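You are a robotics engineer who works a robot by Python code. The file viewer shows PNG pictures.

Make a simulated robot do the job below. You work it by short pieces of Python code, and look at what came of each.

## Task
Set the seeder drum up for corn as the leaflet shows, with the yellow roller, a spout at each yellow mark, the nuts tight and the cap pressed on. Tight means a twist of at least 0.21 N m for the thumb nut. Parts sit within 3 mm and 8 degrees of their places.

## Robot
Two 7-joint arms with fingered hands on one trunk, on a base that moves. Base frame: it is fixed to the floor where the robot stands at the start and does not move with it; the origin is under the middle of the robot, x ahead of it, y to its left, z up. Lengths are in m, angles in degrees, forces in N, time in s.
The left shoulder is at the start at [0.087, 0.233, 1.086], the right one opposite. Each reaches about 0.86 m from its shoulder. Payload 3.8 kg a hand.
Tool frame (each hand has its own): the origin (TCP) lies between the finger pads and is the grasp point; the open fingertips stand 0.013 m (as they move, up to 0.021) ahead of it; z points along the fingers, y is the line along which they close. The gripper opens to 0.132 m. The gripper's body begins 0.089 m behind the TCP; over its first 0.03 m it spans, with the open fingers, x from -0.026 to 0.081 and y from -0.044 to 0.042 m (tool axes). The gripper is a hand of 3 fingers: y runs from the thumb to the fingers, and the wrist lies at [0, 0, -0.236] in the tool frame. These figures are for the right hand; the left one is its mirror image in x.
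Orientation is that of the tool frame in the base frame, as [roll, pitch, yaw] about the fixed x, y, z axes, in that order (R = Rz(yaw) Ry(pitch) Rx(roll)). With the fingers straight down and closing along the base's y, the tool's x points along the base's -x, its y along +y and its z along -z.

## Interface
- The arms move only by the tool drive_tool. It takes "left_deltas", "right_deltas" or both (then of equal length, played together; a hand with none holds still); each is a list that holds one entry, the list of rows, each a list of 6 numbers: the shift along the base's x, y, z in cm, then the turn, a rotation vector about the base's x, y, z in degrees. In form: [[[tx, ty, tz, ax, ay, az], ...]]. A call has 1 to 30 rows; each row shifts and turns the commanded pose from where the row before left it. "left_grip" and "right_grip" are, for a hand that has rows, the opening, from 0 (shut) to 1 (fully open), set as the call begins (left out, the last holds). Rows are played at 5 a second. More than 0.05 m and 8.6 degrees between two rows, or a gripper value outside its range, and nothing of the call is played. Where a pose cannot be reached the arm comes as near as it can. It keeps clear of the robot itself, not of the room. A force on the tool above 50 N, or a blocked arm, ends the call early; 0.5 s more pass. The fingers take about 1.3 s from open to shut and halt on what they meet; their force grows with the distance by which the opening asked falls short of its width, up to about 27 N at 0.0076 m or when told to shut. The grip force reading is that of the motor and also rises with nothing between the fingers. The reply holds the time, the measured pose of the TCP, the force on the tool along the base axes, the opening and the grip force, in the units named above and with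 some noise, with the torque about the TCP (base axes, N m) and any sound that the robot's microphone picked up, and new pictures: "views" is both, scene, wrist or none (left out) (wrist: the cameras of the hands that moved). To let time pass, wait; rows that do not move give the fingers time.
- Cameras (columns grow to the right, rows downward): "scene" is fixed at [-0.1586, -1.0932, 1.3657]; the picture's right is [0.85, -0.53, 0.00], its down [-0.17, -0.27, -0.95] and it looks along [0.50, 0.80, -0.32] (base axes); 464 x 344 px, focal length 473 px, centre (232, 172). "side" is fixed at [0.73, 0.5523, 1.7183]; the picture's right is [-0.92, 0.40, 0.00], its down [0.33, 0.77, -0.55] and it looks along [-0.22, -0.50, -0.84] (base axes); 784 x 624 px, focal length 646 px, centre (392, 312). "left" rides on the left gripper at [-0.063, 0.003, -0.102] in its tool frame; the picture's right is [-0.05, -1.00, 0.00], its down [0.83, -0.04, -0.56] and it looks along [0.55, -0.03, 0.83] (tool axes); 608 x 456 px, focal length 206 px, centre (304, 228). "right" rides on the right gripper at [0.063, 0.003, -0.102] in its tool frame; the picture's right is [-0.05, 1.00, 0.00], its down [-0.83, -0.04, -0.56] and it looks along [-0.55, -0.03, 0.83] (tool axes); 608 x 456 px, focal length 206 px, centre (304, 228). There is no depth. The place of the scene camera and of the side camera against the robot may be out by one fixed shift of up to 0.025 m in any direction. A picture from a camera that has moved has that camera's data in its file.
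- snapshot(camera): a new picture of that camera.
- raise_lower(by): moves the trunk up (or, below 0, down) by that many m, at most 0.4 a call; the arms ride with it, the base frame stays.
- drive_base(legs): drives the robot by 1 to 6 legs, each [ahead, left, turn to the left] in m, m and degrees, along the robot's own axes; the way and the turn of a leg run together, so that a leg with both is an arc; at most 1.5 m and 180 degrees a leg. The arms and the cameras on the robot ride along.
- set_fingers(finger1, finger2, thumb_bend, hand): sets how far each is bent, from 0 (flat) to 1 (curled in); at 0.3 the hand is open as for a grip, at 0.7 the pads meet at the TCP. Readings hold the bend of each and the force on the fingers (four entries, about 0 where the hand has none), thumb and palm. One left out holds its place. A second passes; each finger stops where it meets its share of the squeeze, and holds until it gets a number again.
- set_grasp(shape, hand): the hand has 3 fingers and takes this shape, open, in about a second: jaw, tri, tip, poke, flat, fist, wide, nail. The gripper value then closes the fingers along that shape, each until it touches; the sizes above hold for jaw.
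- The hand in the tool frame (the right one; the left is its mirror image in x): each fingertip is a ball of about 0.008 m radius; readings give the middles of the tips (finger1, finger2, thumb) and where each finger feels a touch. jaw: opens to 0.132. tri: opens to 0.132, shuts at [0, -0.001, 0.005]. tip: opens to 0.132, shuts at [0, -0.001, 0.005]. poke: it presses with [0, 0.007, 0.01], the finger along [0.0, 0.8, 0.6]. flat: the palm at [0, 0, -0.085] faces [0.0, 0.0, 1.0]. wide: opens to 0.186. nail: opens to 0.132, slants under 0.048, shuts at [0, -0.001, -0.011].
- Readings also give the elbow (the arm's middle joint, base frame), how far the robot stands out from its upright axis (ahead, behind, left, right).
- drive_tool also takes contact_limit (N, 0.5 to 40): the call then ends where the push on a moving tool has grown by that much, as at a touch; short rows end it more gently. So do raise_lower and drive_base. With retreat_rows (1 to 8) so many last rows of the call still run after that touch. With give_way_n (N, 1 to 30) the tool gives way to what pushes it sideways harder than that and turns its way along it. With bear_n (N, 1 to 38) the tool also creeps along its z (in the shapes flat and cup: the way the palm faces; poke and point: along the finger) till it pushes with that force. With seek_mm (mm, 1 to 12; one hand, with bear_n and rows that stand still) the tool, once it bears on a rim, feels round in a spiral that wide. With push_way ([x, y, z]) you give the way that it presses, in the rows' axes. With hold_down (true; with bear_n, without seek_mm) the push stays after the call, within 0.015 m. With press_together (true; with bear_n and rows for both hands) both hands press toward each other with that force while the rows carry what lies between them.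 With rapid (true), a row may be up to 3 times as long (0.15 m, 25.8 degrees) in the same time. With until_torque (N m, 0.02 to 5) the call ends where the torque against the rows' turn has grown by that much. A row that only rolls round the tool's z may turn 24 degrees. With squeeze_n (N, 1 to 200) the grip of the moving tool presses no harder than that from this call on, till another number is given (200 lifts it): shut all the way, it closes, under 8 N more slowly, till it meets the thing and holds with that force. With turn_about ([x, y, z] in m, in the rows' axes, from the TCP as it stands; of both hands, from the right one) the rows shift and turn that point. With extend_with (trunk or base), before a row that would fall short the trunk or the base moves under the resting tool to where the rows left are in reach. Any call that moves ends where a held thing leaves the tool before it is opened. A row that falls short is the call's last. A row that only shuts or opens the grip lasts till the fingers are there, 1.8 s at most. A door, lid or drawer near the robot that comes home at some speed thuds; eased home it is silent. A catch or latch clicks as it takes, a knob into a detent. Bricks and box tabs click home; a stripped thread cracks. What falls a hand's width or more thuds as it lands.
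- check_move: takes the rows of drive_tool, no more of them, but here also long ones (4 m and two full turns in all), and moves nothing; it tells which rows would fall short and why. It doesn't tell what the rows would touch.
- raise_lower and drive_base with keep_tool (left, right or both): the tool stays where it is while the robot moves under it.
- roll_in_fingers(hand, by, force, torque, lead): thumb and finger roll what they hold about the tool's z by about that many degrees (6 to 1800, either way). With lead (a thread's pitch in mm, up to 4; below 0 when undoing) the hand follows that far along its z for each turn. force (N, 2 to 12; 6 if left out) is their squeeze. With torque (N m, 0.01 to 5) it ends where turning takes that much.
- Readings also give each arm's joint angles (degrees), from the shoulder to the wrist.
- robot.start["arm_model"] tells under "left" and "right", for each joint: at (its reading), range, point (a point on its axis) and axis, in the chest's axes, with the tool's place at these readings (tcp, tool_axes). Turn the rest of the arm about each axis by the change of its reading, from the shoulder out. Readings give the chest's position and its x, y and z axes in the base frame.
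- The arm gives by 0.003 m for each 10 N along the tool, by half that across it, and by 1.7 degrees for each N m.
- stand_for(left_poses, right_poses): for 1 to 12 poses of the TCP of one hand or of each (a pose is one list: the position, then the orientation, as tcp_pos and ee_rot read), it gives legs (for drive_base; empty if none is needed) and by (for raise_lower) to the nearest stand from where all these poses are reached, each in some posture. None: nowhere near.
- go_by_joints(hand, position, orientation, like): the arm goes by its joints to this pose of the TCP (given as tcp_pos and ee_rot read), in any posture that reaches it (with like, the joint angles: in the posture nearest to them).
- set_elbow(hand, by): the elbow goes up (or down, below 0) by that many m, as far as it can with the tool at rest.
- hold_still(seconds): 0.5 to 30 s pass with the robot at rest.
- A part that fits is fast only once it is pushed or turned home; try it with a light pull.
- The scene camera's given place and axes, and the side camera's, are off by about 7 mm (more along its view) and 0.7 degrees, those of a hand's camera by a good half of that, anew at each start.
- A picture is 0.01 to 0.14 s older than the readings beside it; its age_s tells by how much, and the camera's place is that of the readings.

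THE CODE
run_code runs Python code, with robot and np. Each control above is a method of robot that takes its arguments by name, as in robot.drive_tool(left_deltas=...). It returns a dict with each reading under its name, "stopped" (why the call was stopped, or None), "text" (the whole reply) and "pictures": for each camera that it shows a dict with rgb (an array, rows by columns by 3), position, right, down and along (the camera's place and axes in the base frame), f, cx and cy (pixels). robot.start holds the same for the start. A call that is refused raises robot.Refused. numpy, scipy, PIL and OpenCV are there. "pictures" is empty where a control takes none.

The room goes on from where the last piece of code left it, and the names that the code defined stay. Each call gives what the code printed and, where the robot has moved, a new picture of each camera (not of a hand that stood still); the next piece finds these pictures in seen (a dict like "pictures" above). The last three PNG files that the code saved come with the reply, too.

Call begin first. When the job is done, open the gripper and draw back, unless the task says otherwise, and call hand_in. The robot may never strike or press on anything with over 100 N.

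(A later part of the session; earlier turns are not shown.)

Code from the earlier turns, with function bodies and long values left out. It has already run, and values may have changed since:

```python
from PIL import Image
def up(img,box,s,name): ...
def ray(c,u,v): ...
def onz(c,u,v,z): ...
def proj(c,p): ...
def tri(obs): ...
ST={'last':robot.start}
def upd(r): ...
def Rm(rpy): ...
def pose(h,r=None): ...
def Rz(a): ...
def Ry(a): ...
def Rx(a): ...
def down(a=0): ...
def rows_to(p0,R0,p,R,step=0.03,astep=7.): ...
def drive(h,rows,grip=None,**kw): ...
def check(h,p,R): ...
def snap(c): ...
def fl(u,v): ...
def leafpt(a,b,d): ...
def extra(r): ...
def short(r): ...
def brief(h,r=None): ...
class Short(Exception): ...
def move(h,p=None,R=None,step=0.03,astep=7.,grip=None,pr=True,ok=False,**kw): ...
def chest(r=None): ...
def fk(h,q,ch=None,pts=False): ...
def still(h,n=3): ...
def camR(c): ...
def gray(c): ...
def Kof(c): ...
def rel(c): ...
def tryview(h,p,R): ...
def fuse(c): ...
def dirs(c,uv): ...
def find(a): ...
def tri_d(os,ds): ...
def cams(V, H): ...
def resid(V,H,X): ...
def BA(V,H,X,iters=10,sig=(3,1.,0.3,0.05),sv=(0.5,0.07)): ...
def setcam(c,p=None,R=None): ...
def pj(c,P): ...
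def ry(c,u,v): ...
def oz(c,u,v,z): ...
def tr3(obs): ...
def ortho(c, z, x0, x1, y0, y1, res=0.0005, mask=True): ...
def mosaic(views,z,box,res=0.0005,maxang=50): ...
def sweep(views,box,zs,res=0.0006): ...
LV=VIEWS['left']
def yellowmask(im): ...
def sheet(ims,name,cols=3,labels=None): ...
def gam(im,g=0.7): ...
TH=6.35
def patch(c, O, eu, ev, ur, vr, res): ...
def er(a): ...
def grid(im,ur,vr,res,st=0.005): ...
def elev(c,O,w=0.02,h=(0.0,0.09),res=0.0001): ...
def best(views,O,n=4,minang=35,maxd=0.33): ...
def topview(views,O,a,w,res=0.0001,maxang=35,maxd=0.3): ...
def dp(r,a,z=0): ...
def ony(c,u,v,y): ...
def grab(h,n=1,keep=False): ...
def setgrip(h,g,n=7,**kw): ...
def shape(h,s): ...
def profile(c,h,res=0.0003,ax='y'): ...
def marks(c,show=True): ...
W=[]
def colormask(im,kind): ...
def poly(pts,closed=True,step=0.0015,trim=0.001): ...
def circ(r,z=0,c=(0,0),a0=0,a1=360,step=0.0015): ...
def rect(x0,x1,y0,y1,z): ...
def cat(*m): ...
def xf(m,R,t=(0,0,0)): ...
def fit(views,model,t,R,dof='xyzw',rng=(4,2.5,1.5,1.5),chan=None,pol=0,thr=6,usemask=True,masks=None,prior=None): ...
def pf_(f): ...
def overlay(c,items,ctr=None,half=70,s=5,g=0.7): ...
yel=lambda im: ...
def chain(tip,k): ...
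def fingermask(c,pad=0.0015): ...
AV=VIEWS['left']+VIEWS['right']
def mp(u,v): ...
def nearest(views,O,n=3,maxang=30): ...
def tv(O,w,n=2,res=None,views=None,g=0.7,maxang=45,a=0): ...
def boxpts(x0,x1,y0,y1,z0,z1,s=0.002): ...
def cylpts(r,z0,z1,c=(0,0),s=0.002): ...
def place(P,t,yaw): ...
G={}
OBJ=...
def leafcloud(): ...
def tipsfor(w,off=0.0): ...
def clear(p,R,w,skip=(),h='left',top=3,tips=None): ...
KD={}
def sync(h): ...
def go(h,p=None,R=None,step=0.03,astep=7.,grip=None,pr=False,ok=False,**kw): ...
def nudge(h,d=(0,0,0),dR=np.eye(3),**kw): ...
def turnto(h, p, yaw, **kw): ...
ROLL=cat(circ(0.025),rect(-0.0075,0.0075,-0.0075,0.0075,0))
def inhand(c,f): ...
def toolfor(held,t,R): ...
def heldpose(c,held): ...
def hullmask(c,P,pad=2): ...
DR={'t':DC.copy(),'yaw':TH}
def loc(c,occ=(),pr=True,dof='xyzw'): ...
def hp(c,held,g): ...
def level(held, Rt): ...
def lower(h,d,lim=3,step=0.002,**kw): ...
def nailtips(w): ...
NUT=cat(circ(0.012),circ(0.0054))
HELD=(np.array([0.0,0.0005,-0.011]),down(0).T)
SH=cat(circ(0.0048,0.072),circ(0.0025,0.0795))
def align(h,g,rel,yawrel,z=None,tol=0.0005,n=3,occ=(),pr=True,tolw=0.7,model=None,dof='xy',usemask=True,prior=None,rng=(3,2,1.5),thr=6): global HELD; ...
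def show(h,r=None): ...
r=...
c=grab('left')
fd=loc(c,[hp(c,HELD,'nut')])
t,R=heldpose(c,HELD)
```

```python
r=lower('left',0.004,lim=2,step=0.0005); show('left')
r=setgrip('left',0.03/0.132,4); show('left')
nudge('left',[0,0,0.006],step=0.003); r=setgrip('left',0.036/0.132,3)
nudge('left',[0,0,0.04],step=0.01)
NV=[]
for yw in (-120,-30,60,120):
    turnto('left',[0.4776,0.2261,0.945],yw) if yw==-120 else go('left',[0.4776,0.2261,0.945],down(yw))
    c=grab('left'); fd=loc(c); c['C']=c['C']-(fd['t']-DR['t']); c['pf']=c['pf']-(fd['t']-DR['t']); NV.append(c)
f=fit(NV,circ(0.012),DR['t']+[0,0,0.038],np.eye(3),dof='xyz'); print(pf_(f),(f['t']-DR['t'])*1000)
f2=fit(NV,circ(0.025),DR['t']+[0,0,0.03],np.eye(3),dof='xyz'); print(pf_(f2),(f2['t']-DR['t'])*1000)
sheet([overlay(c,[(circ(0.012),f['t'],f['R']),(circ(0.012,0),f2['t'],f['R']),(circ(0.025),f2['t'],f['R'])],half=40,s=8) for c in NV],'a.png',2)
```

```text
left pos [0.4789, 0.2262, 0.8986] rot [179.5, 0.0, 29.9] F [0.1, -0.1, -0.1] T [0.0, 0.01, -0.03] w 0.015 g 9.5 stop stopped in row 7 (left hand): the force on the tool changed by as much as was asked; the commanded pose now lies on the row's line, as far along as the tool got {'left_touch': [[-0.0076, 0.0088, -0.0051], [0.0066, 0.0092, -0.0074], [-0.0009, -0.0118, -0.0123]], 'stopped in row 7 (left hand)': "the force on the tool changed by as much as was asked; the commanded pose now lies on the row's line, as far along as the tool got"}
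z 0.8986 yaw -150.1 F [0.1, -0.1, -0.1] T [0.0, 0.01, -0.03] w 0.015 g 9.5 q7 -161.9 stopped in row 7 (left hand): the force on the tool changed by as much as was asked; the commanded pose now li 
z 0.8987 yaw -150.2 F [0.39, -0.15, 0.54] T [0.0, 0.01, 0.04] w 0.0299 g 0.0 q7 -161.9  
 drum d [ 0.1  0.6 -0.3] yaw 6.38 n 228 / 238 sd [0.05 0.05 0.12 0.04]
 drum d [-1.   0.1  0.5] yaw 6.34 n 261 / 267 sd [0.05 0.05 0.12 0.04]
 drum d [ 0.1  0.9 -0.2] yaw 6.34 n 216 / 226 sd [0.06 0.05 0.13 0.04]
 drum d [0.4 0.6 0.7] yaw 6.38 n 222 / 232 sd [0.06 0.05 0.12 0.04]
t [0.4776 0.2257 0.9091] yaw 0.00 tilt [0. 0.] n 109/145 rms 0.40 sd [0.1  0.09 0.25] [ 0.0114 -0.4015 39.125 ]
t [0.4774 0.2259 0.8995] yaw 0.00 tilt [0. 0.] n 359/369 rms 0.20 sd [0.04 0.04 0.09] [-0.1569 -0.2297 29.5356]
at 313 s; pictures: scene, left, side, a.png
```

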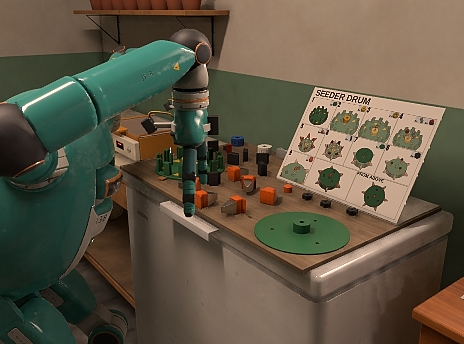

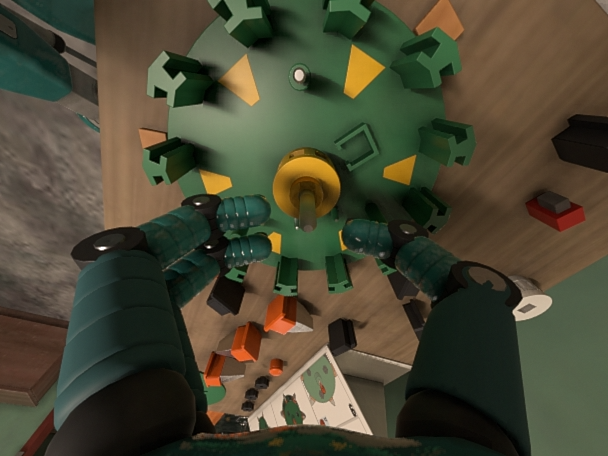

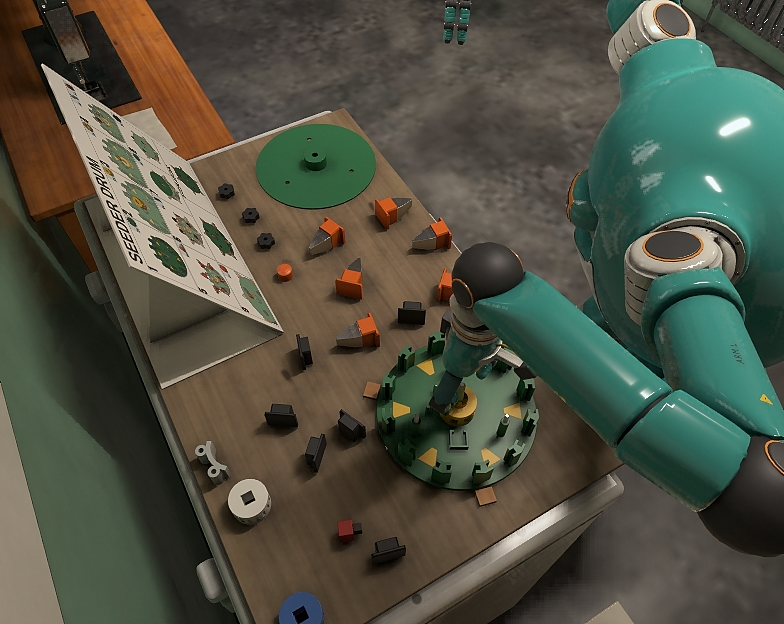

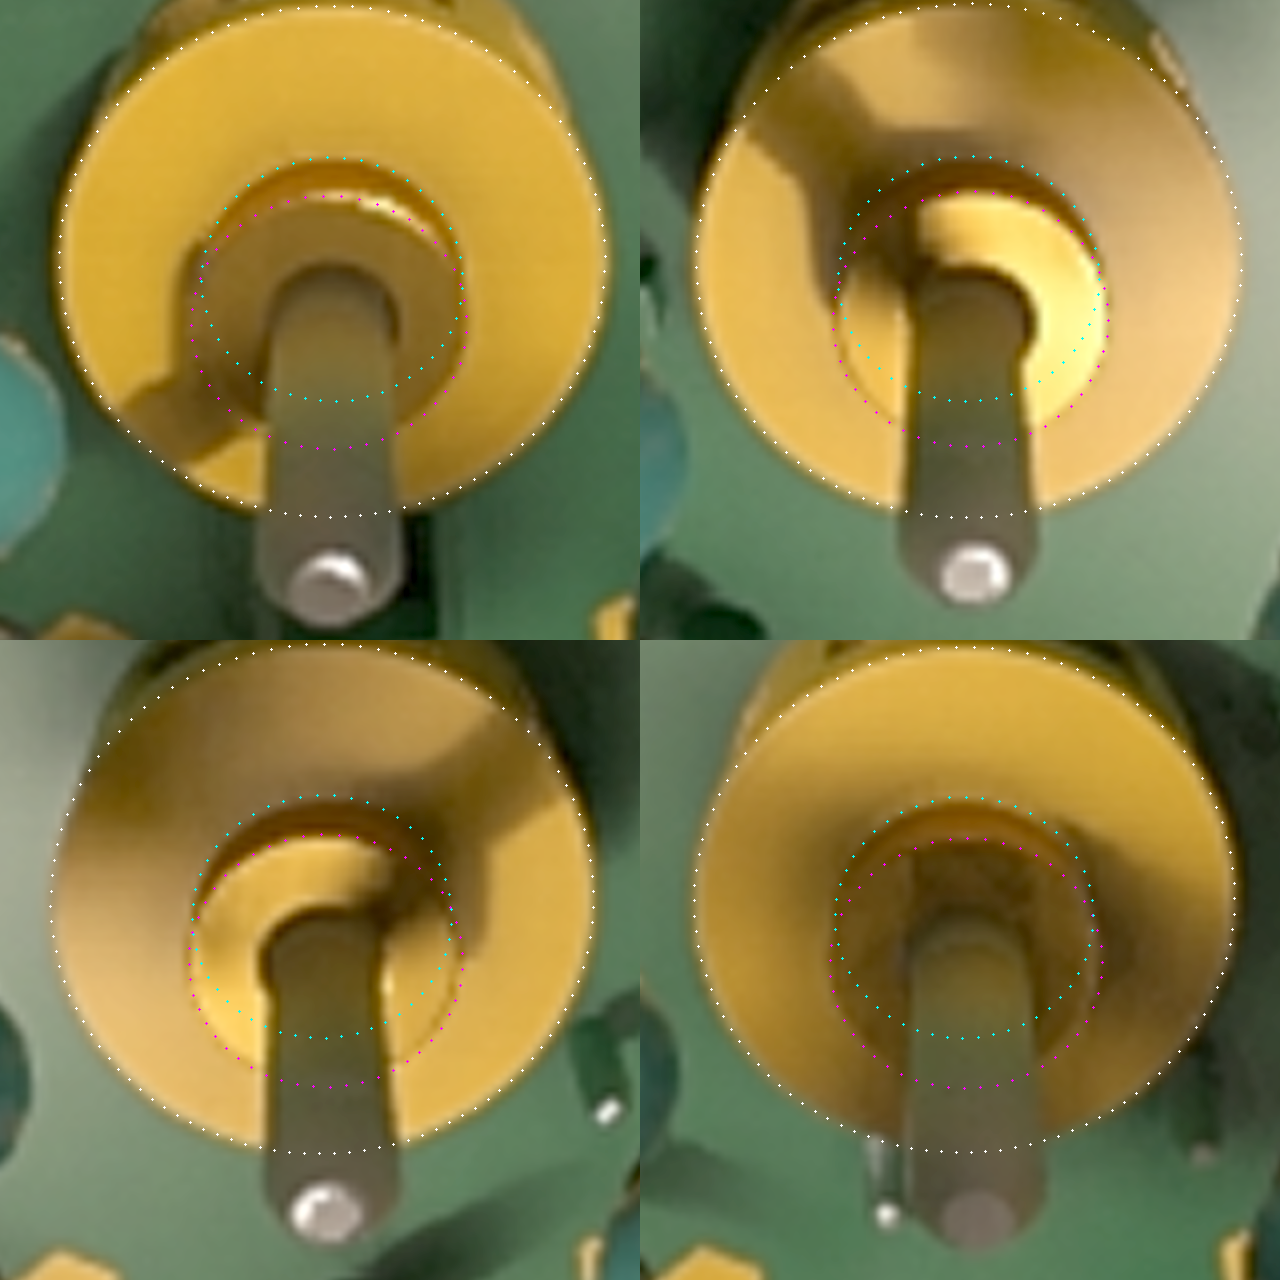

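```python
vs=nearest(AV,[0.6367,0.122,0.87],10,50)
print(len(vs)); f=fit(vs,circ(0.012),[0.6367,0.122,0.87],np.eye(3),dof='xyz'); print(pf_(f))
f=fit(vs,circ(0.0054),[0.6367,0.122,0.87],np.eye(3),dof='xyz'); print(pf_(f))
ims=[]
for c in best(AV,[0.6367,0.122,0.87],minang=42,maxd=0.36):
    im,mk=elev(c,[0.6366,0.1218,0.862],0.018,(-0.02,0.025),0.00012)
    if mk.mean()>0.97:
        d=np.array([0.6366,0.1218,0.866])-c['C']; print(np.degrees(np.arctan2(-d[2],np.hypot(*d[:2]))).round(1),np.linalg.norm(d).round(3))
        ims.append(overlay(c,[(circ(0.012),[0.6366,0.1218,0.862],np.eye(3)),(circ(0.012),[0.6366,0.1218,0.870],np.eye(3))],half=20,s=11))
sheet(ims[:6],'a.png',3)
```

```text
10
t [0.6364 0.1219 0.8701] yaw 0.00 tilt [0. 0.] n 468/490 rms 0.28 sd [0.07 0.07 0.11]
t [0.6364 0.122  0.8704] yaw 0.00 tilt [0. 0.] n 216/219 rms 0.24 sd [0.09 0.09 0.15]
42.8 0.34
43.4 0.337
46.5 0.321
at 313 s; pictures: a.png
```

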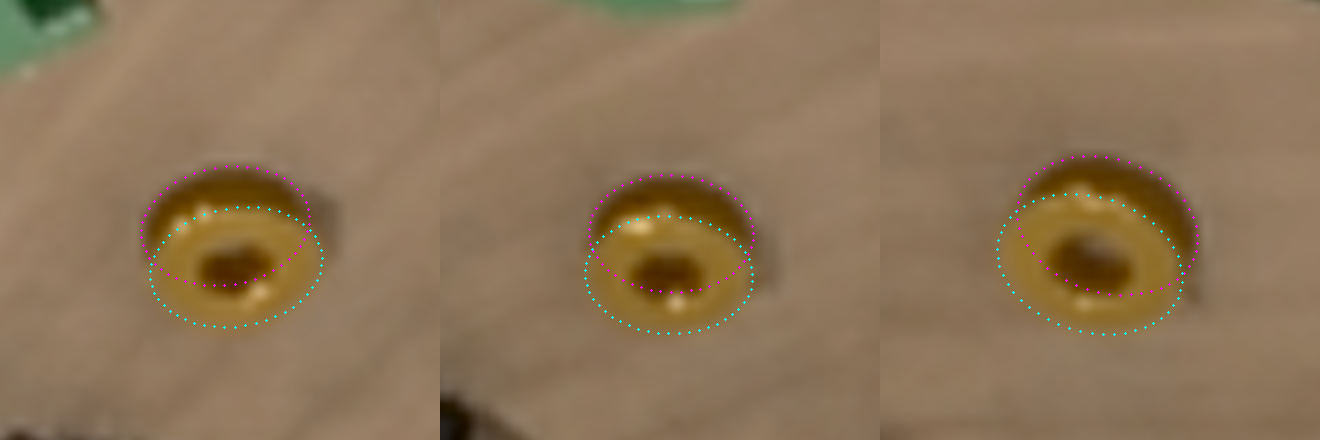

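```python
def over(h,rel,z,yaw,off=(0,0,0),n=2,tol=0.0006,occ=()):
    # put the tool point off over the drum point rel at height z
    for i in range(n+1):
        c=grab(h); fd=loc(c,occ,pr=False)
        e=fd['t']+fd['R']@np.array([rel[0],rel[1],0])+[0,0,z]-(c['pf']+c['Rf']@np.array(off))
        if np.linalg.norm(e)<tol or i==n: break
        nudge(h,e,step=0.008)
    print(' over e',(e*1000).round(1),'drum',((fd['t']-DR['t'])*1000).round(1),fd['yaw'],fd['n'],ST['last'][h+'_mean force'])
    return c,fd
go('left',[0.4776,0.2261,0.945],down(175)); r=setgrip('left',0.028/0.132,3); show('left')
over('left',(0,0),0.045,175,n=1); c,fd=over('left',(0,0),0.0295,175)
r=drive('left',[[0]*6]*6,0.0,squeeze_n=8); show('left'); print(r['left_touch'],r['left_fingertips'])
r=drive('left',[[0]*6]*5,bear_n=4); show('left'); print(r['left_touch'])
for i in range(11):
    r=drive('left',[[0,0,0,0,0,-5]]*6,until_torque=0.1,bear_n=4); show('left')
    if r['stopped'] or r['left_joint angles'][6]<-135: break
sync('left')
c=grab('left'); fd=loc(c,[hp(c,HELD,'nut')]); brief('left')
```

```text
z 0.9428 yaw 175.1 F [0.05, 0.0, 0.37] T [0.03, 0.01, 0.0] w 0.0267 g 0.1 q7 161.4  
 over e [-0.6 -0.6 -0.6] drum [-0.1 -0.5 -0.5] 6.33 206 [-0.2, -0.09, 0.08]
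 over e [ 0.2  0.3 -0.1] drum [ 0.4  0.6 -0.1] 6.32 237 [0.54, -0.45, -0.07]
z 0.9002 yaw 175.1 F [-0.22, -0.06, 0.47] T [-0.03, -0.04, 0.05] w 0.0152 g 6.3 q7 162.9  
[[-0.0071, 0.0092, -0.0051], [0.0075, 0.0086, -0.0052], [0.0001, -0.013, -0.0089]] [[-0.0119, 0.0145, -0.0116], [0.0123, 0.0141, -0.0107], [-0.0002, -0.0184, -0.0116]]
z 0.8996 yaw 175.1 F [0.13, -0.09, 3.33] T [-0.03, -0.02, 0.03] w 0.0153 g 7.9 q7 163.0  
[[-0.0074, 0.0084, -0.0048], [0.0078, 0.0086, -0.0054], [-0.0003, -0.0139, -0.0102]]
z 0.8992 yaw 145.4 F [-0.8, 0.0, 2.2] T [-0.03, 0.01, 0.0] w 0.0154 g 8.2 q7 133.1  
z 0.8978 yaw 114.9 F [-0.9, 0.3, 3.1] T [-0.01, 0.02, 0.02] w 0.0157 g 8.0 q7 102.3  
z 0.8978 yaw 84.9 F [-0.7, -0.5, 6.1] T [0.0, -0.02, 0.02] w 0.0154 g 8.0 q7 72.3  
z 0.8996 yaw 55.0 F [0.3, 0.6, 3.0] T [0.0, -0.04, 0.03] w 0.0153 g 8.4 q7 42.2  
z 0.8995 yaw 25.0 F [-0.4, 1.0, 5.4] T [-0.03, 0.02, 0.05] w 0.0153 g 7.5 q7 12.0  
z 0.8997 yaw -5.0 F [2.2, 1.8, 3.2] T [0.01, 0.02, 0.0] w 0.0154 g 7.7 q7 -18.0  
z 0.8998 yaw -34.8 F [0.6, 2.3, 2.9] T [0.03, 0.02, 0.04] w 0.0155 g 8.1 q7 -48.0  
z 0.8989 yaw -65.0 F [1.3, 0.8, 3.3] T [0.0, -0.02, 0.02] w 0.0155 g 8.1 q7 -78.0  
z 0.8988 yaw -95.0 F [0.4, 0.7, 3.0] T [0.02, 0.01, -0.02] w 0.0155 g 8.4 q7 -107.4  
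z 0.8988 yaw -124.7 F [1.5, -0.1, 2.0] T [0.02, 0.01, 0.02] w 0.0155 g 8.2 q7 -137.5  
 drum d [-0.3  0.5  0.2] yaw 6.28 n 223 / 235 sd [0.04 0.04 0.07 0.03]
left pos [0.477, 0.2263, 0.8988] rot [-179.7, -0.1, 55.0] F [1.7, -0.4, 3.2] T [-0.01, -0.02, 0.02] w 0.0155 g 7.8 stop None {'left_mean force': [0.92, -0.05, 3.13], 'left_touch': [[-0.007, 0.0091, -0.0053], [0.0078, 0.0085, -0.0055], [0.0008, -0.0127, -0.0097]], 'right_mean force': [0.28, -0.21, -0.03]}
at 339 s; pictures: scene, left, side
```

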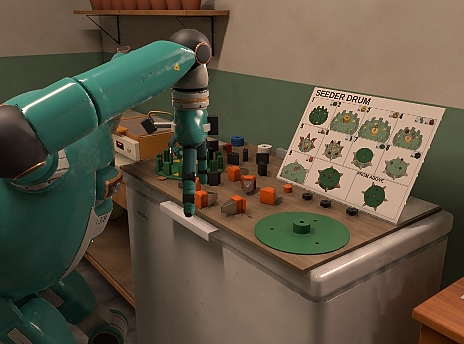

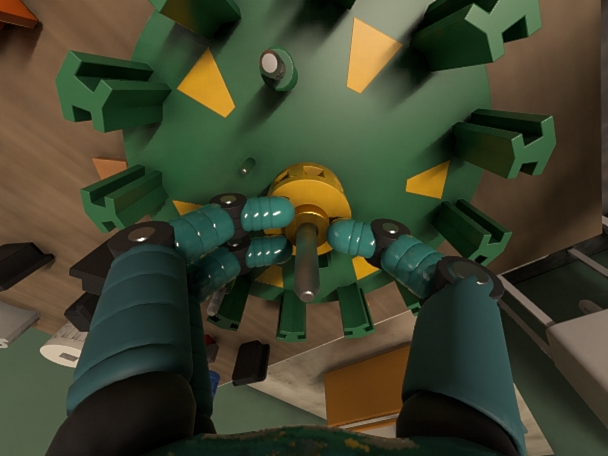

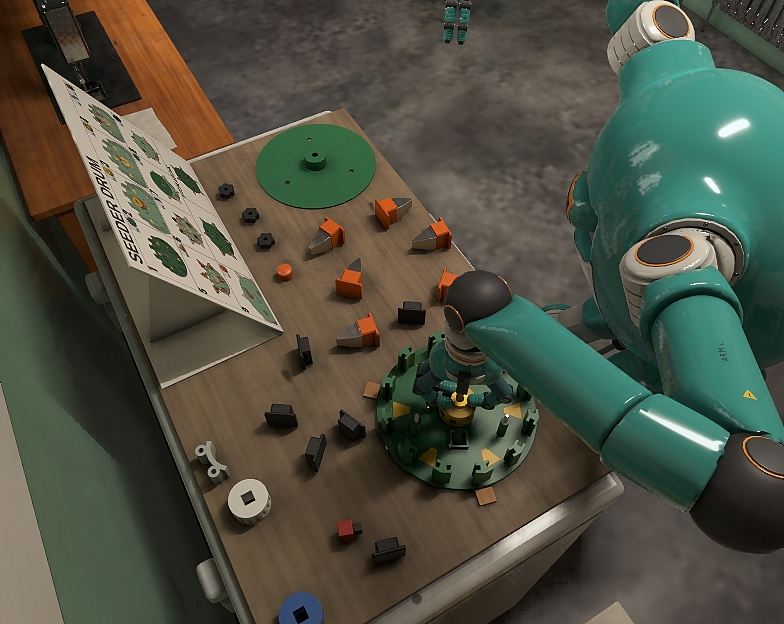

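```python
for i in range(4):
    r=nudge('left',[0,0,0.0015],step=0.0005,contact_limit=6); still('left',1); show('left'); print(ST['last']['left_touch'])
    if ST['last']['left_mean force'][2]<-2.5 or r['stopped']: break
c=grab('left'); fd=loc(c,[hp(c,HELD,'nut')]); t,R=heldpose(c,HELD); print(c['pf'])
Image.fromarray(overlay(c,[(NUT,t,R),(SH,fd['t'],fd['R'])],half=60,s=8)).save('a.png')
```

```text
z 0.8991 yaw -124.8 F [0.64, 0.04, 1.05] T [0.02, 0.02, -0.01] w 0.015 g 7.9 q7 -137.4  
[[-0.0077, 0.009, -0.0051], [0.0062, 0.0089, -0.006], [0.0013, -0.0127, -0.0101]]
z 0.9004 yaw -124.8 F [0.85, -0.26, -0.52] T [0.01, 0.04, 0.03] w 0.0148 g 7.8 q7 -137.5  
[[-0.0068, 0.0092, -0.0051], [0.0069, 0.0097, -0.0051], [0.0002, -0.0138, -0.009]]
z 0.9014 yaw -124.8 F [0.38, 0.01, 0.16] T [0.02, 0.05, 0.0] w 0.0148 g 7.4 q7 -137.6  
[[-0.0065, 0.0086, -0.0049], [0.0071, 0.0087, -0.0055], [0.0016, -0.0132, -0.009]]
z 0.9037 yaw -124.8 F [1.37, -1.11, -0.25] T [-0.02, -0.02, 0.01] w 0.0151 g 7.6 q7 -137.6  
[[-0.0075, 0.0089, -0.0047], [0.0073, 0.0093, -0.0056], [0.0016, -0.0119, -0.0095]]
 drum d [0. 1. 0.] yaw 6.31 n 221 / 231 sd [0.04 0.04 0.08 0.03]
[0.4775 0.2272 0.9036]
at 345 s; pictures: scene, left, side, a.png
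```

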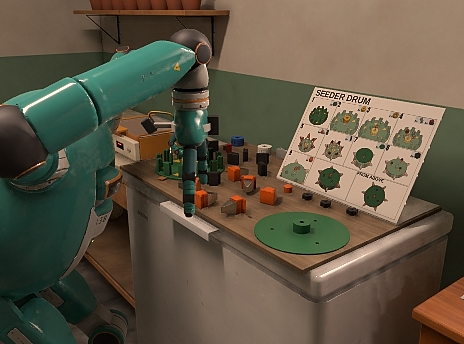

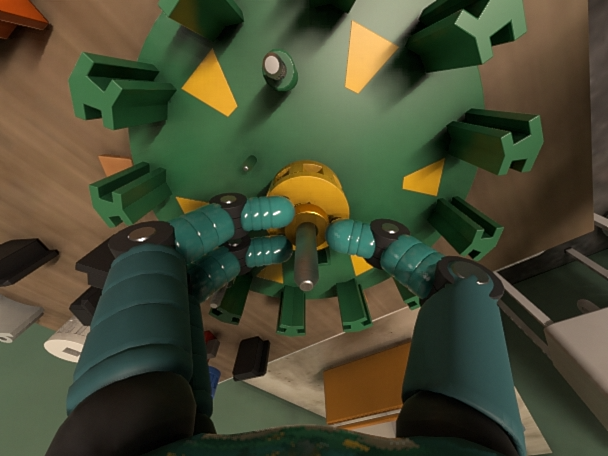

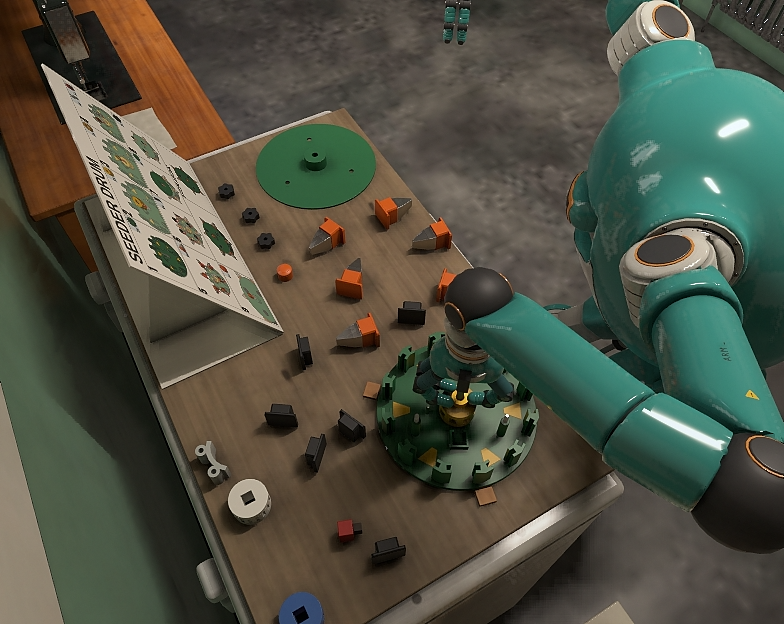

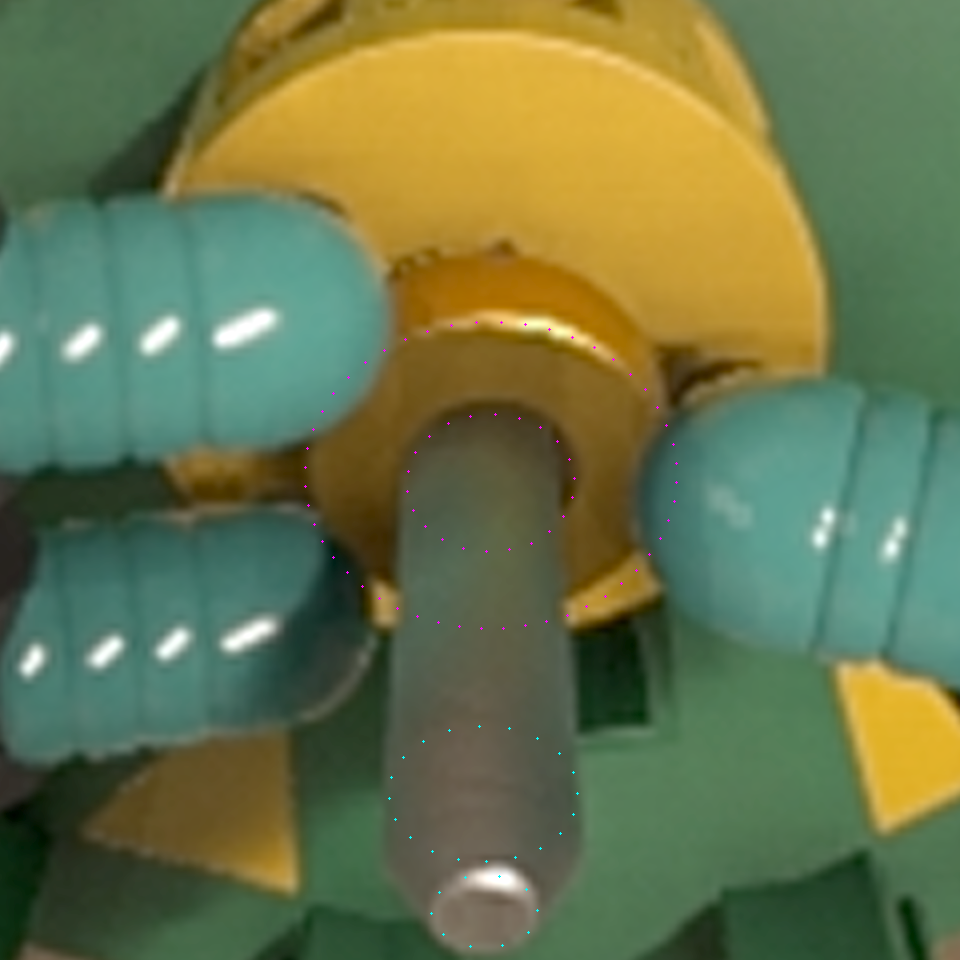

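```python
r=lower('left',0.008,lim=2,step=0.0005); show('left')
r=setgrip('left',0.03/0.132,4); show('left')
nudge('left',[0,0,0.006],step=0.003); r=setgrip('left',0.036/0.132,3)
nudge('left',[0,0,0.085],step=0.012)
OBJ['nut']=('nut',DR['t']+[0,0,0.038],0)
shape('left','jaw')
turnto('left',[0.62,0.2,0.99],0)
W2=[]
for p,yw in [([0.765,0.17,0.94],100),([0.785,0.17,0.925],170),([0.785,0.175,0.93],205)]:
    t=check('left',p,down(yw)); print(t[:100])
    if 'every row' in t:
        go('left',p,down(yw),grip=0.5); W2.append(grab('left',1,True)); print(W2[-1]['q'])
sheet([gam(c['rgb']) for c in W2],'a.png',2)
```

```text
left pos [0.4791, 0.2255, 0.9025] rot [-179.7, -0.1, 55.2] F [0.9, 0.2, -1.2] T [-0.01, -0.01, 0.0] w 0.0152 g 8.1 stop stopped in row 4 (left hand): the force on the tool changed by as much as was asked; the commanded pose now lies on the row's line, as far along as the tool got {'left_touch': [[-0.0076, 0.0088, -0.0054], [0.0064, 0.0086, -0.0046], [0.001, -0.0121, -0.0099]], 'stopped in row 4 (left hand)': "the force on the tool changed by as much as was asked; the commanded pose now lies on the row's line, as far along as the tool got"}
z 0.9025 yaw -124.8 F [0.9, 0.2, -1.2] T [-0.01, -0.01, 0.0] w 0.0152 g 8.1 q7 -137.5 stopped in row 4 (left hand): the force on the tool changed by as much as was asked; the commanded pose now li 
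z 0.9028 yaw -124.8 F [0.27, 0.02, -0.06] T [-0.01, 0.03, -0.03] w 0.0286 g 0.0 q7 -137.5  
every row is in reach
left fingertips at the last pose, as now bent (base frame): [[0.69, 0.17, 0.93
[102.9, 78.5, -57.2, 63.5, -90.1, 103.1, 52.2]
every row is in reach
left fingertips at the last pose, as now bent (base frame): [[0.767, 0.131, 0.
[102.9, 74.5, -57.3, 55.3, -92.9, 102.2, 117.1]
every row is in reach
left fingertips at the last pose, as now bent (base frame): [[0.791, 0.132, 0.
[102.6, 75.3, -56.3, 56.1, -93.2, 102.6, 152.1]
at 367 s; pictures: scene, left, side, a.png
```

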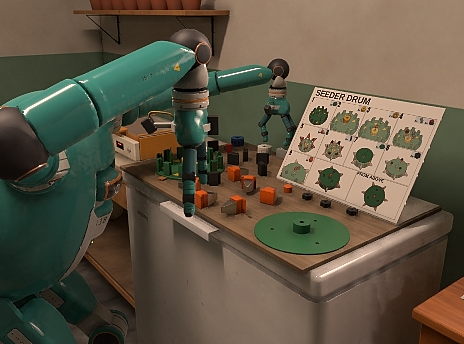

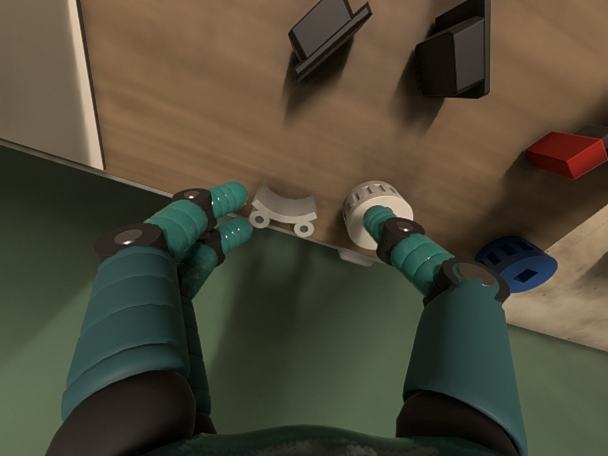

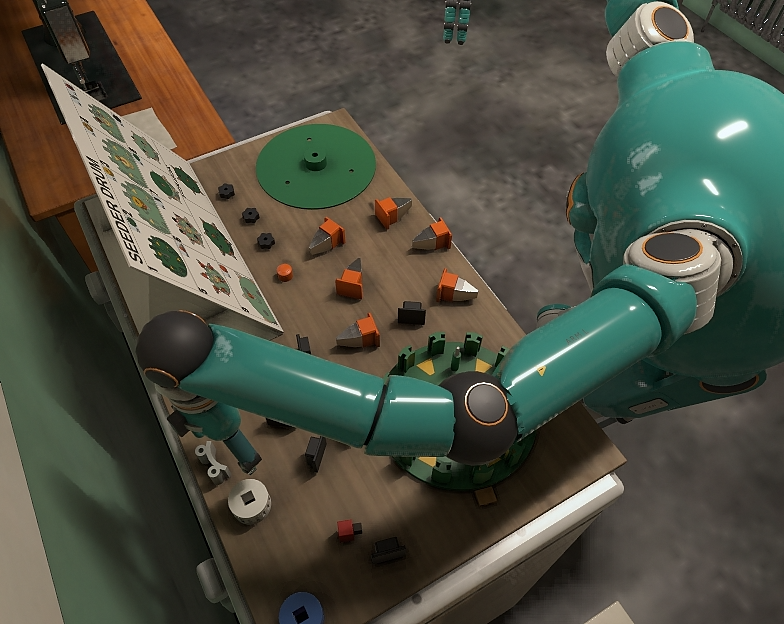

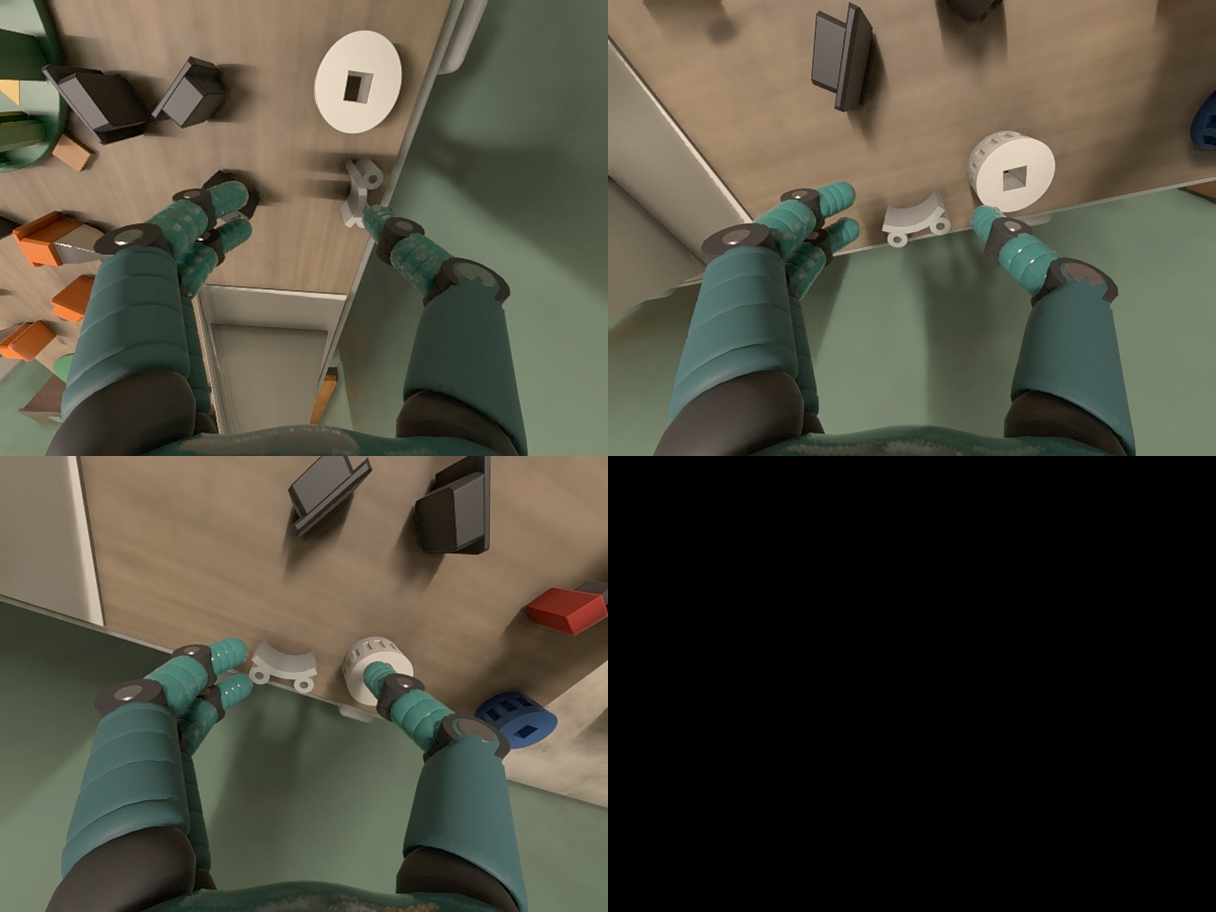

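```python
gv=W[2:6]+W2
a=tr3([(W2[1],289.5,240),(W2[2],259.5,219.5),(W[3],938-608,709-456)]); b=tr3([(W2[1],332,226),(W2[2],304,228.5),(W[3],941-608,679.5-456),(W2[0],372,179),(W[4],328,1125-912)]); print(a,b)
m=(a[0]+b[0])/2; d=b[0]-a[0]; yw=np.degrees(np.arctan2(d[1],d[0]))-90; print(m,np.linalg.norm(d),yw)
EYES=cat(*[circ(0.0034,0,(0,s*0.01775),step=0.001) for s in (-1,1)],*[circ(0.0075,0,(0,s*0.01775),-100+s*25,100+s*25) for s in (-1,1)])
fg=fit(gv,EYES,m,Rz(yw)); print(pf_(fg))
ims=[]
for c in (W[3],W[4],W2[0],W2[1],W2[2],W[5]):
    im,mk=patch(c,fg['t'],er(fg['yaw']-90),er(fg['yaw']),(-0.035,0.035),(-0.03,0.015),0.00011); ims.append(grid(im,(-0.035,0.035),(-0.03,0.015),0.00011))
sheet(ims,'a.png',2)
```

```text
(array([0.8214, 0.1535, 0.8905]), [array([ 0.3, -0.9]), array([-0.6,  0.8]), array([-0.1,  0. ])]) (array([0.813 , 0.1882, 0.8905]), [array([ 0.4, -0.5]), array([-0.7,  0.8]), array([-1.1, -0.8]), array([ 1.2, -1.1]), array([-1.2,  1. ])])
[0.8172 0.1708 0.8905] 0.03575774067173673 13.640939686516859
t [0.8161 0.1705 0.8919] yaw 12.79 tilt [0. 0.] n 361/430 rms 0.40 sd [0.1  0.07 0.13 0.22]
at 367 s; pictures: a.png
```

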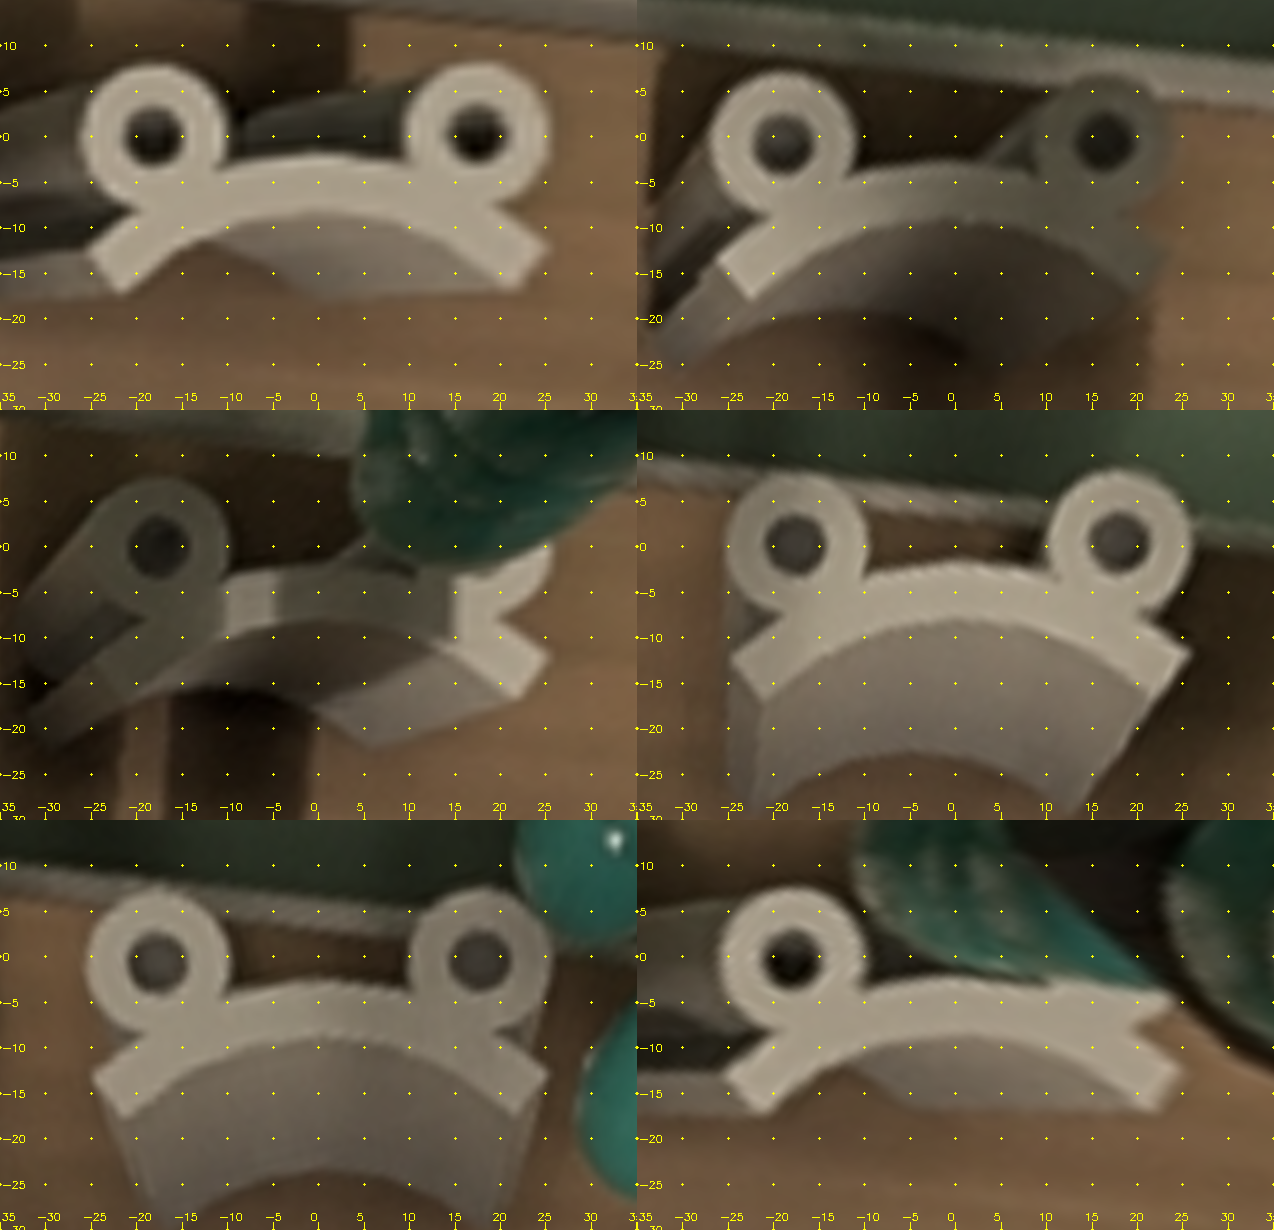

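```python
fw=fit([W[3],W[4],W[5],W2[0],W2[1]],ROLL,[0.785,0.237,0.892],Rz(0),dof='xyz',rng=(10,6,3,2)); fw=fit([W[3],W[4],W[5],W2[0],W2[1]],circ(0.025),fw['t'],Rz(0),dof='xyz'); print(pf_(fw))
OBJ['white']=('roller',np.r_[fw['t'][:2],0.892],0)
arc=lambda r,a0,a1: circ(r,0,(-0.0383,0),a0,a1)
GUIDE=cat(*[circ(0.0035,0,(0,s*0.01775),step=0.001) for s in (-1,1)],circ(0.0079,0,(0,0.01775),-100,150),circ(0.0079,0,(0,-0.01775),-150,100),arc(0.0300,-44,44),arc(0.036,-14,14))
fg=fit(gv,GUIDE,fg['t'],fg['R']); print(pf_(fg))
G['guide']=np.vstack([cylpts(0.008,-0.03,0,(0,s*0.01775)) for s in (-1,1)]+[arc(r,-45,45)[0]+[0,0,z] for r in (0.03,0.033,0.036) for z in np.arange(-0.03,0.001,0.002)]); KD.pop('guide',None)
OBJ['guide']=('guide',fg['t'],fg['yaw'])
# pins
PT=cat(*[circ(0.0013,0.017,(0,s*0.01775),step=0.0005) for s in (-1,1)])
ims=[topview(LV[:23]+NV,dp(0.038,-51,z),TH-51,0.025,0.00008,45) for z in (0.0,0.017)]; sheet(ims,'a.png',2)
gP=dp(0.038,-51,0.03); gY=TH-51
def gtool(t,yw,tilt,dz,dy=0,rad=-0.0045):
    R=Rz(yw)@Ry(-tilt)@down(180+dy); tipc=np.array(t)+Rz(yw)@[rad,0,-dz]
    return tipc-R@[0,0,0.005],R
for tilt in (0,10,15,20,25):
    for dz in (0.006,0.009):
        print(tilt,dz,clear(*gtool(fg['t'],fg['yaw'],tilt,dz),0.055,['guide'],top=1),clear(*gtool(gP,gY,tilt,dz),0.052,['guide'],top=2))
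```

```text
t [0.7812 0.2388 0.8917] yaw 0.00 tilt [0. 0.] n 373/468 rms 0.36 sd [0.05 0.04 0.1 ]
t [0.8159 0.1704 0.8916] yaw 12.95 tilt [0. 0.] n 661/781 rms 0.39 sd [0.06 0.06 0.11 0.15]
0 0.006 [(3.3, 'white', 'f2.0')] [(-3.4, 'drum', 'f0.1'), (6.6, 'roller', 'f0.0')]
0 0.009 [(2.2, 'white', 'f2.0')] [(-3.6, 'drum', 'f0.1'), (6.6, 'roller', 'f0.0')]
10 0.006 [(2.6, 'white', 'f2.0')] [(-1.5, 'drum', 'f0.1'), (6.7, 'roller', 'f0.0')]
10 0.009 [(1.3, 'white', 'f2.0')] [(-1.8, 'drum', 'f0.1'), (6.7, 'roller', 'f0.0')]
15 0.006 [(2.2, 'white', 'f2.0')] [(-0.9, 'drum', 'f0.1'), (6.8, 'roller', 'f0.0')]
15 0.009 [(0.8, 'white', 'f2.0')] [(-1.1, 'drum', 'f0.1'), (6.8, 'roller', 'f0.0')]
20 0.006 [(1.7, 'white', 'f2.0')] [(-0.3, 'drum', 'f0.1'), (7.0, 'roller', 'f0.0')]
20 0.009 [(0.3, 'white', 'f2.0')] [(-1.2, 'drum', 'f1.1'), (7.0, 'roller', 'f0.0')]
25 0.006 [(1.4, 'white', 'f2.0')] [(-2.1, 'drum', 'f1.1'), (7.2, 'roller', 'f0.0')]
25 0.009 [(-0.2, 'white', 'f2.0')] [(-2.8, 'drum', 'f1.1'), (7.2, 'roller', 'f0.0')]
at 367 s; pictures: a.png
```

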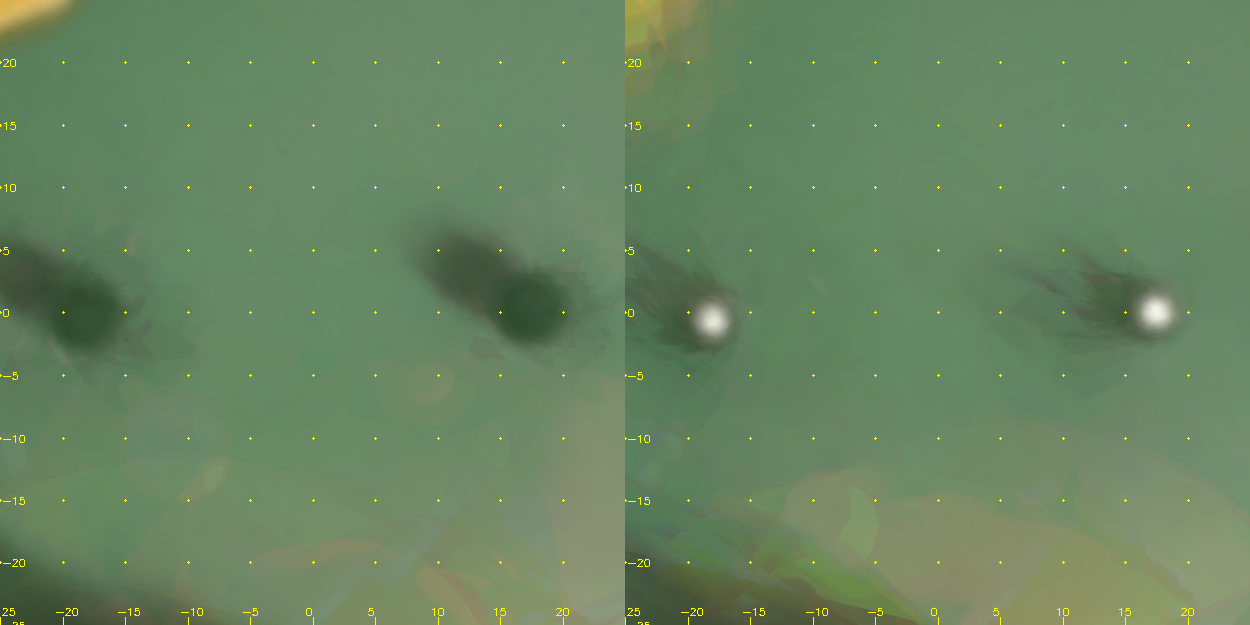

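```python
def gtool(t,yw,tilt,roll,dz,dy=0,rad=-0.0045):
    R=Rz(yw)@Rx(roll)@Ry(-tilt)@down(180+dy); tipc=np.array(t)+Rz(yw)@[rad,0,-dz]
    return tipc-R@[0,0,0.005],R
gP=dp(0.038,-50.3,0.03); gY=TH-50.3
out=[]
for tilt in (-10,0,10,20):
  for roll in (-15,-10,0,10):
    for dy in (-10,0,10,20):
      for dz in (0.008,0.012):
        a=clear(*gtool(fg['t'],fg['yaw'],tilt,roll,dz,dy),0.053,['guide'],top=1)[0]; b=clear(*gtool(gP,gY,tilt,roll,dz,dy),0.050,['guide'],top=1)[0]
        out.append((min(a[0]+1,b[0]),tilt,roll,dy,dz,a,b))
for o in sorted(out,reverse=True)[:16]: print(o)
for up_ in (0,0.004,0.008,0.012): print(up_,clear(*gtool(gP+[0,0,up_],gY,0,0,0.006,0),0.048,['guide'],top=1))
```

```text
(4.0, 0, 0, 20, 0.008, (3.0, 'white', 'f2.0'), (5.0, 'drum', 'f0.1'))
(3.7, -10, 0, 20, 0.008, (3.9, 'white', 'f2.0'), (3.7, 'drum', 'f1.1'))
(2.5, -10, 0, 20, 0.012, (2.3, 'white', 'f2.0'), (2.5, 'drum', 'f1.1'))
(2.4, 0, 10, 20, 0.008, (7.0, 'white', 'f2.0'), (2.4, 'drum', 'f0.1'))
(2.3, 0, 10, 20, 0.012, (6.1, 'white', 'f2.0'), (2.3, 'drum', 'f0.1'))
(2.3, 0, 0, 20, 0.012, (1.3, 'white', 'f2.0'), (4.6, 'drum', 'f0.1'))
(1.9, -10, 10, 20, 0.008, (7.9, 'white', 'f2.0'), (1.9, 'drum', 'f1.1'))
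(1.2, 10, 0, 20, 0.008, (2.0, 'white', 'f2.0'), (1.2, 'drum', 'f0.1'))
(1.1, -10, 10, 20, 0.012, (7.0, 'white', 'f2.0'), (1.1, 'drum', 'f1.0'))
(0.2, 20, 0, 0, 0.008, (1.5, 'white', 'f2.0'), (0.2, 'drum', 'f0.1'))
(0.0, 10, 0, 20, 0.012, (0.5, 'white', 'f2.0'), (0.0, 'drum', 'f0.1'))
(-0.1, -10, 0, 10, 0.008, (2.8, 'white', 'f2.0'), (-0.1, 'drum', 'f2.1'))
(-0.3999999999999999, -10, -10, 20, 0.008, (-1.4, 'white', 'f2.0'), (5.8, 'roller', 'f2.0'))
(-0.8, -10, 0, 10, 0.012, (1.3, 'white', 'f2.0'), (-0.8, 'drum', 'f2.1'))
(-0.9, 10, 0, 0, 0.008, (2.5, 'white', 'f2.0'), (-0.9, 'drum', 'f0.1'))
(-1.2999999999999998, -10, -10, 10, 0.008, (-2.3, 'white', 'f2.0'), (-1.2, 'drum', 'f2.1'))
0 [(-2.2, 'drum', 'f0.1')]
0.004 [(-1.1, 'drum', 'f2.1')]
0.008 [(-0.3, 'drum', 'f0.1')]
0.012 [(0.5, 'drum', 'f0.1')]
at 367 s; pictures: none, as the robot has not moved
```

```python
def hover_fit(h,model,t,R,dof='xyw',**kw):
    c=grab(h); f=fit([c],model,t,R,dof=dof,**kw); print(' fit',pf_(f),'d',((f['t']-t)*1000).round(1)); return c,f
pg,Rg=gtool(fg['t'],fg['yaw'],15,0,0.009); pg=pg+Rg@[0,0.001,0]
print(check('left',pg+[0,0,0.04],Rg)[:60])
go('left',pg+[0,0,0.04],Rg,grip=0.055/0.132); go('left',pg+[0,0,0.028],Rg,pr=True); print(ST['last']['left_joint angles'])
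c,f=hover_fit('left',GUIDE,fg['t'],fg['R'])
def tipsmodel(c,dz): return cat(*[circ(0.0075,0,(0,0)) for k in range(1)])
it=[(GUIDE,f['t'],f['R'])]+[(circ(0.007),c['pf']+c['Rf']@tp-[0,0,0.028],np.eye(3)) for tp in c['tips']]
Image.fromarray(overlay(c,it,half=80,s=6)).save('a.png')
```

```text
every row is in reach
left fingertips at the last pose, as n
left pos [0.8108, 0.1689, 0.9144] rot [-179.9, -15.0, 12.8] F [-0.6, -0.2, 0.1] T [-0.02, -0.02, 0.0] w 0.0542 g 0.0 stop None 
[96.7, 78.0, -57.0, 69.3, -102.2, 90.5, 148.9]
 fit t [0.8159 0.1706 0.8916] yaw 13.19 tilt [0. 0.] n 122/122 rms 0.21 sd [0.07 0.07 0.23] d [0.  0.2 0. ]
at 369 s; pictures: scene, left, side, a.png
```

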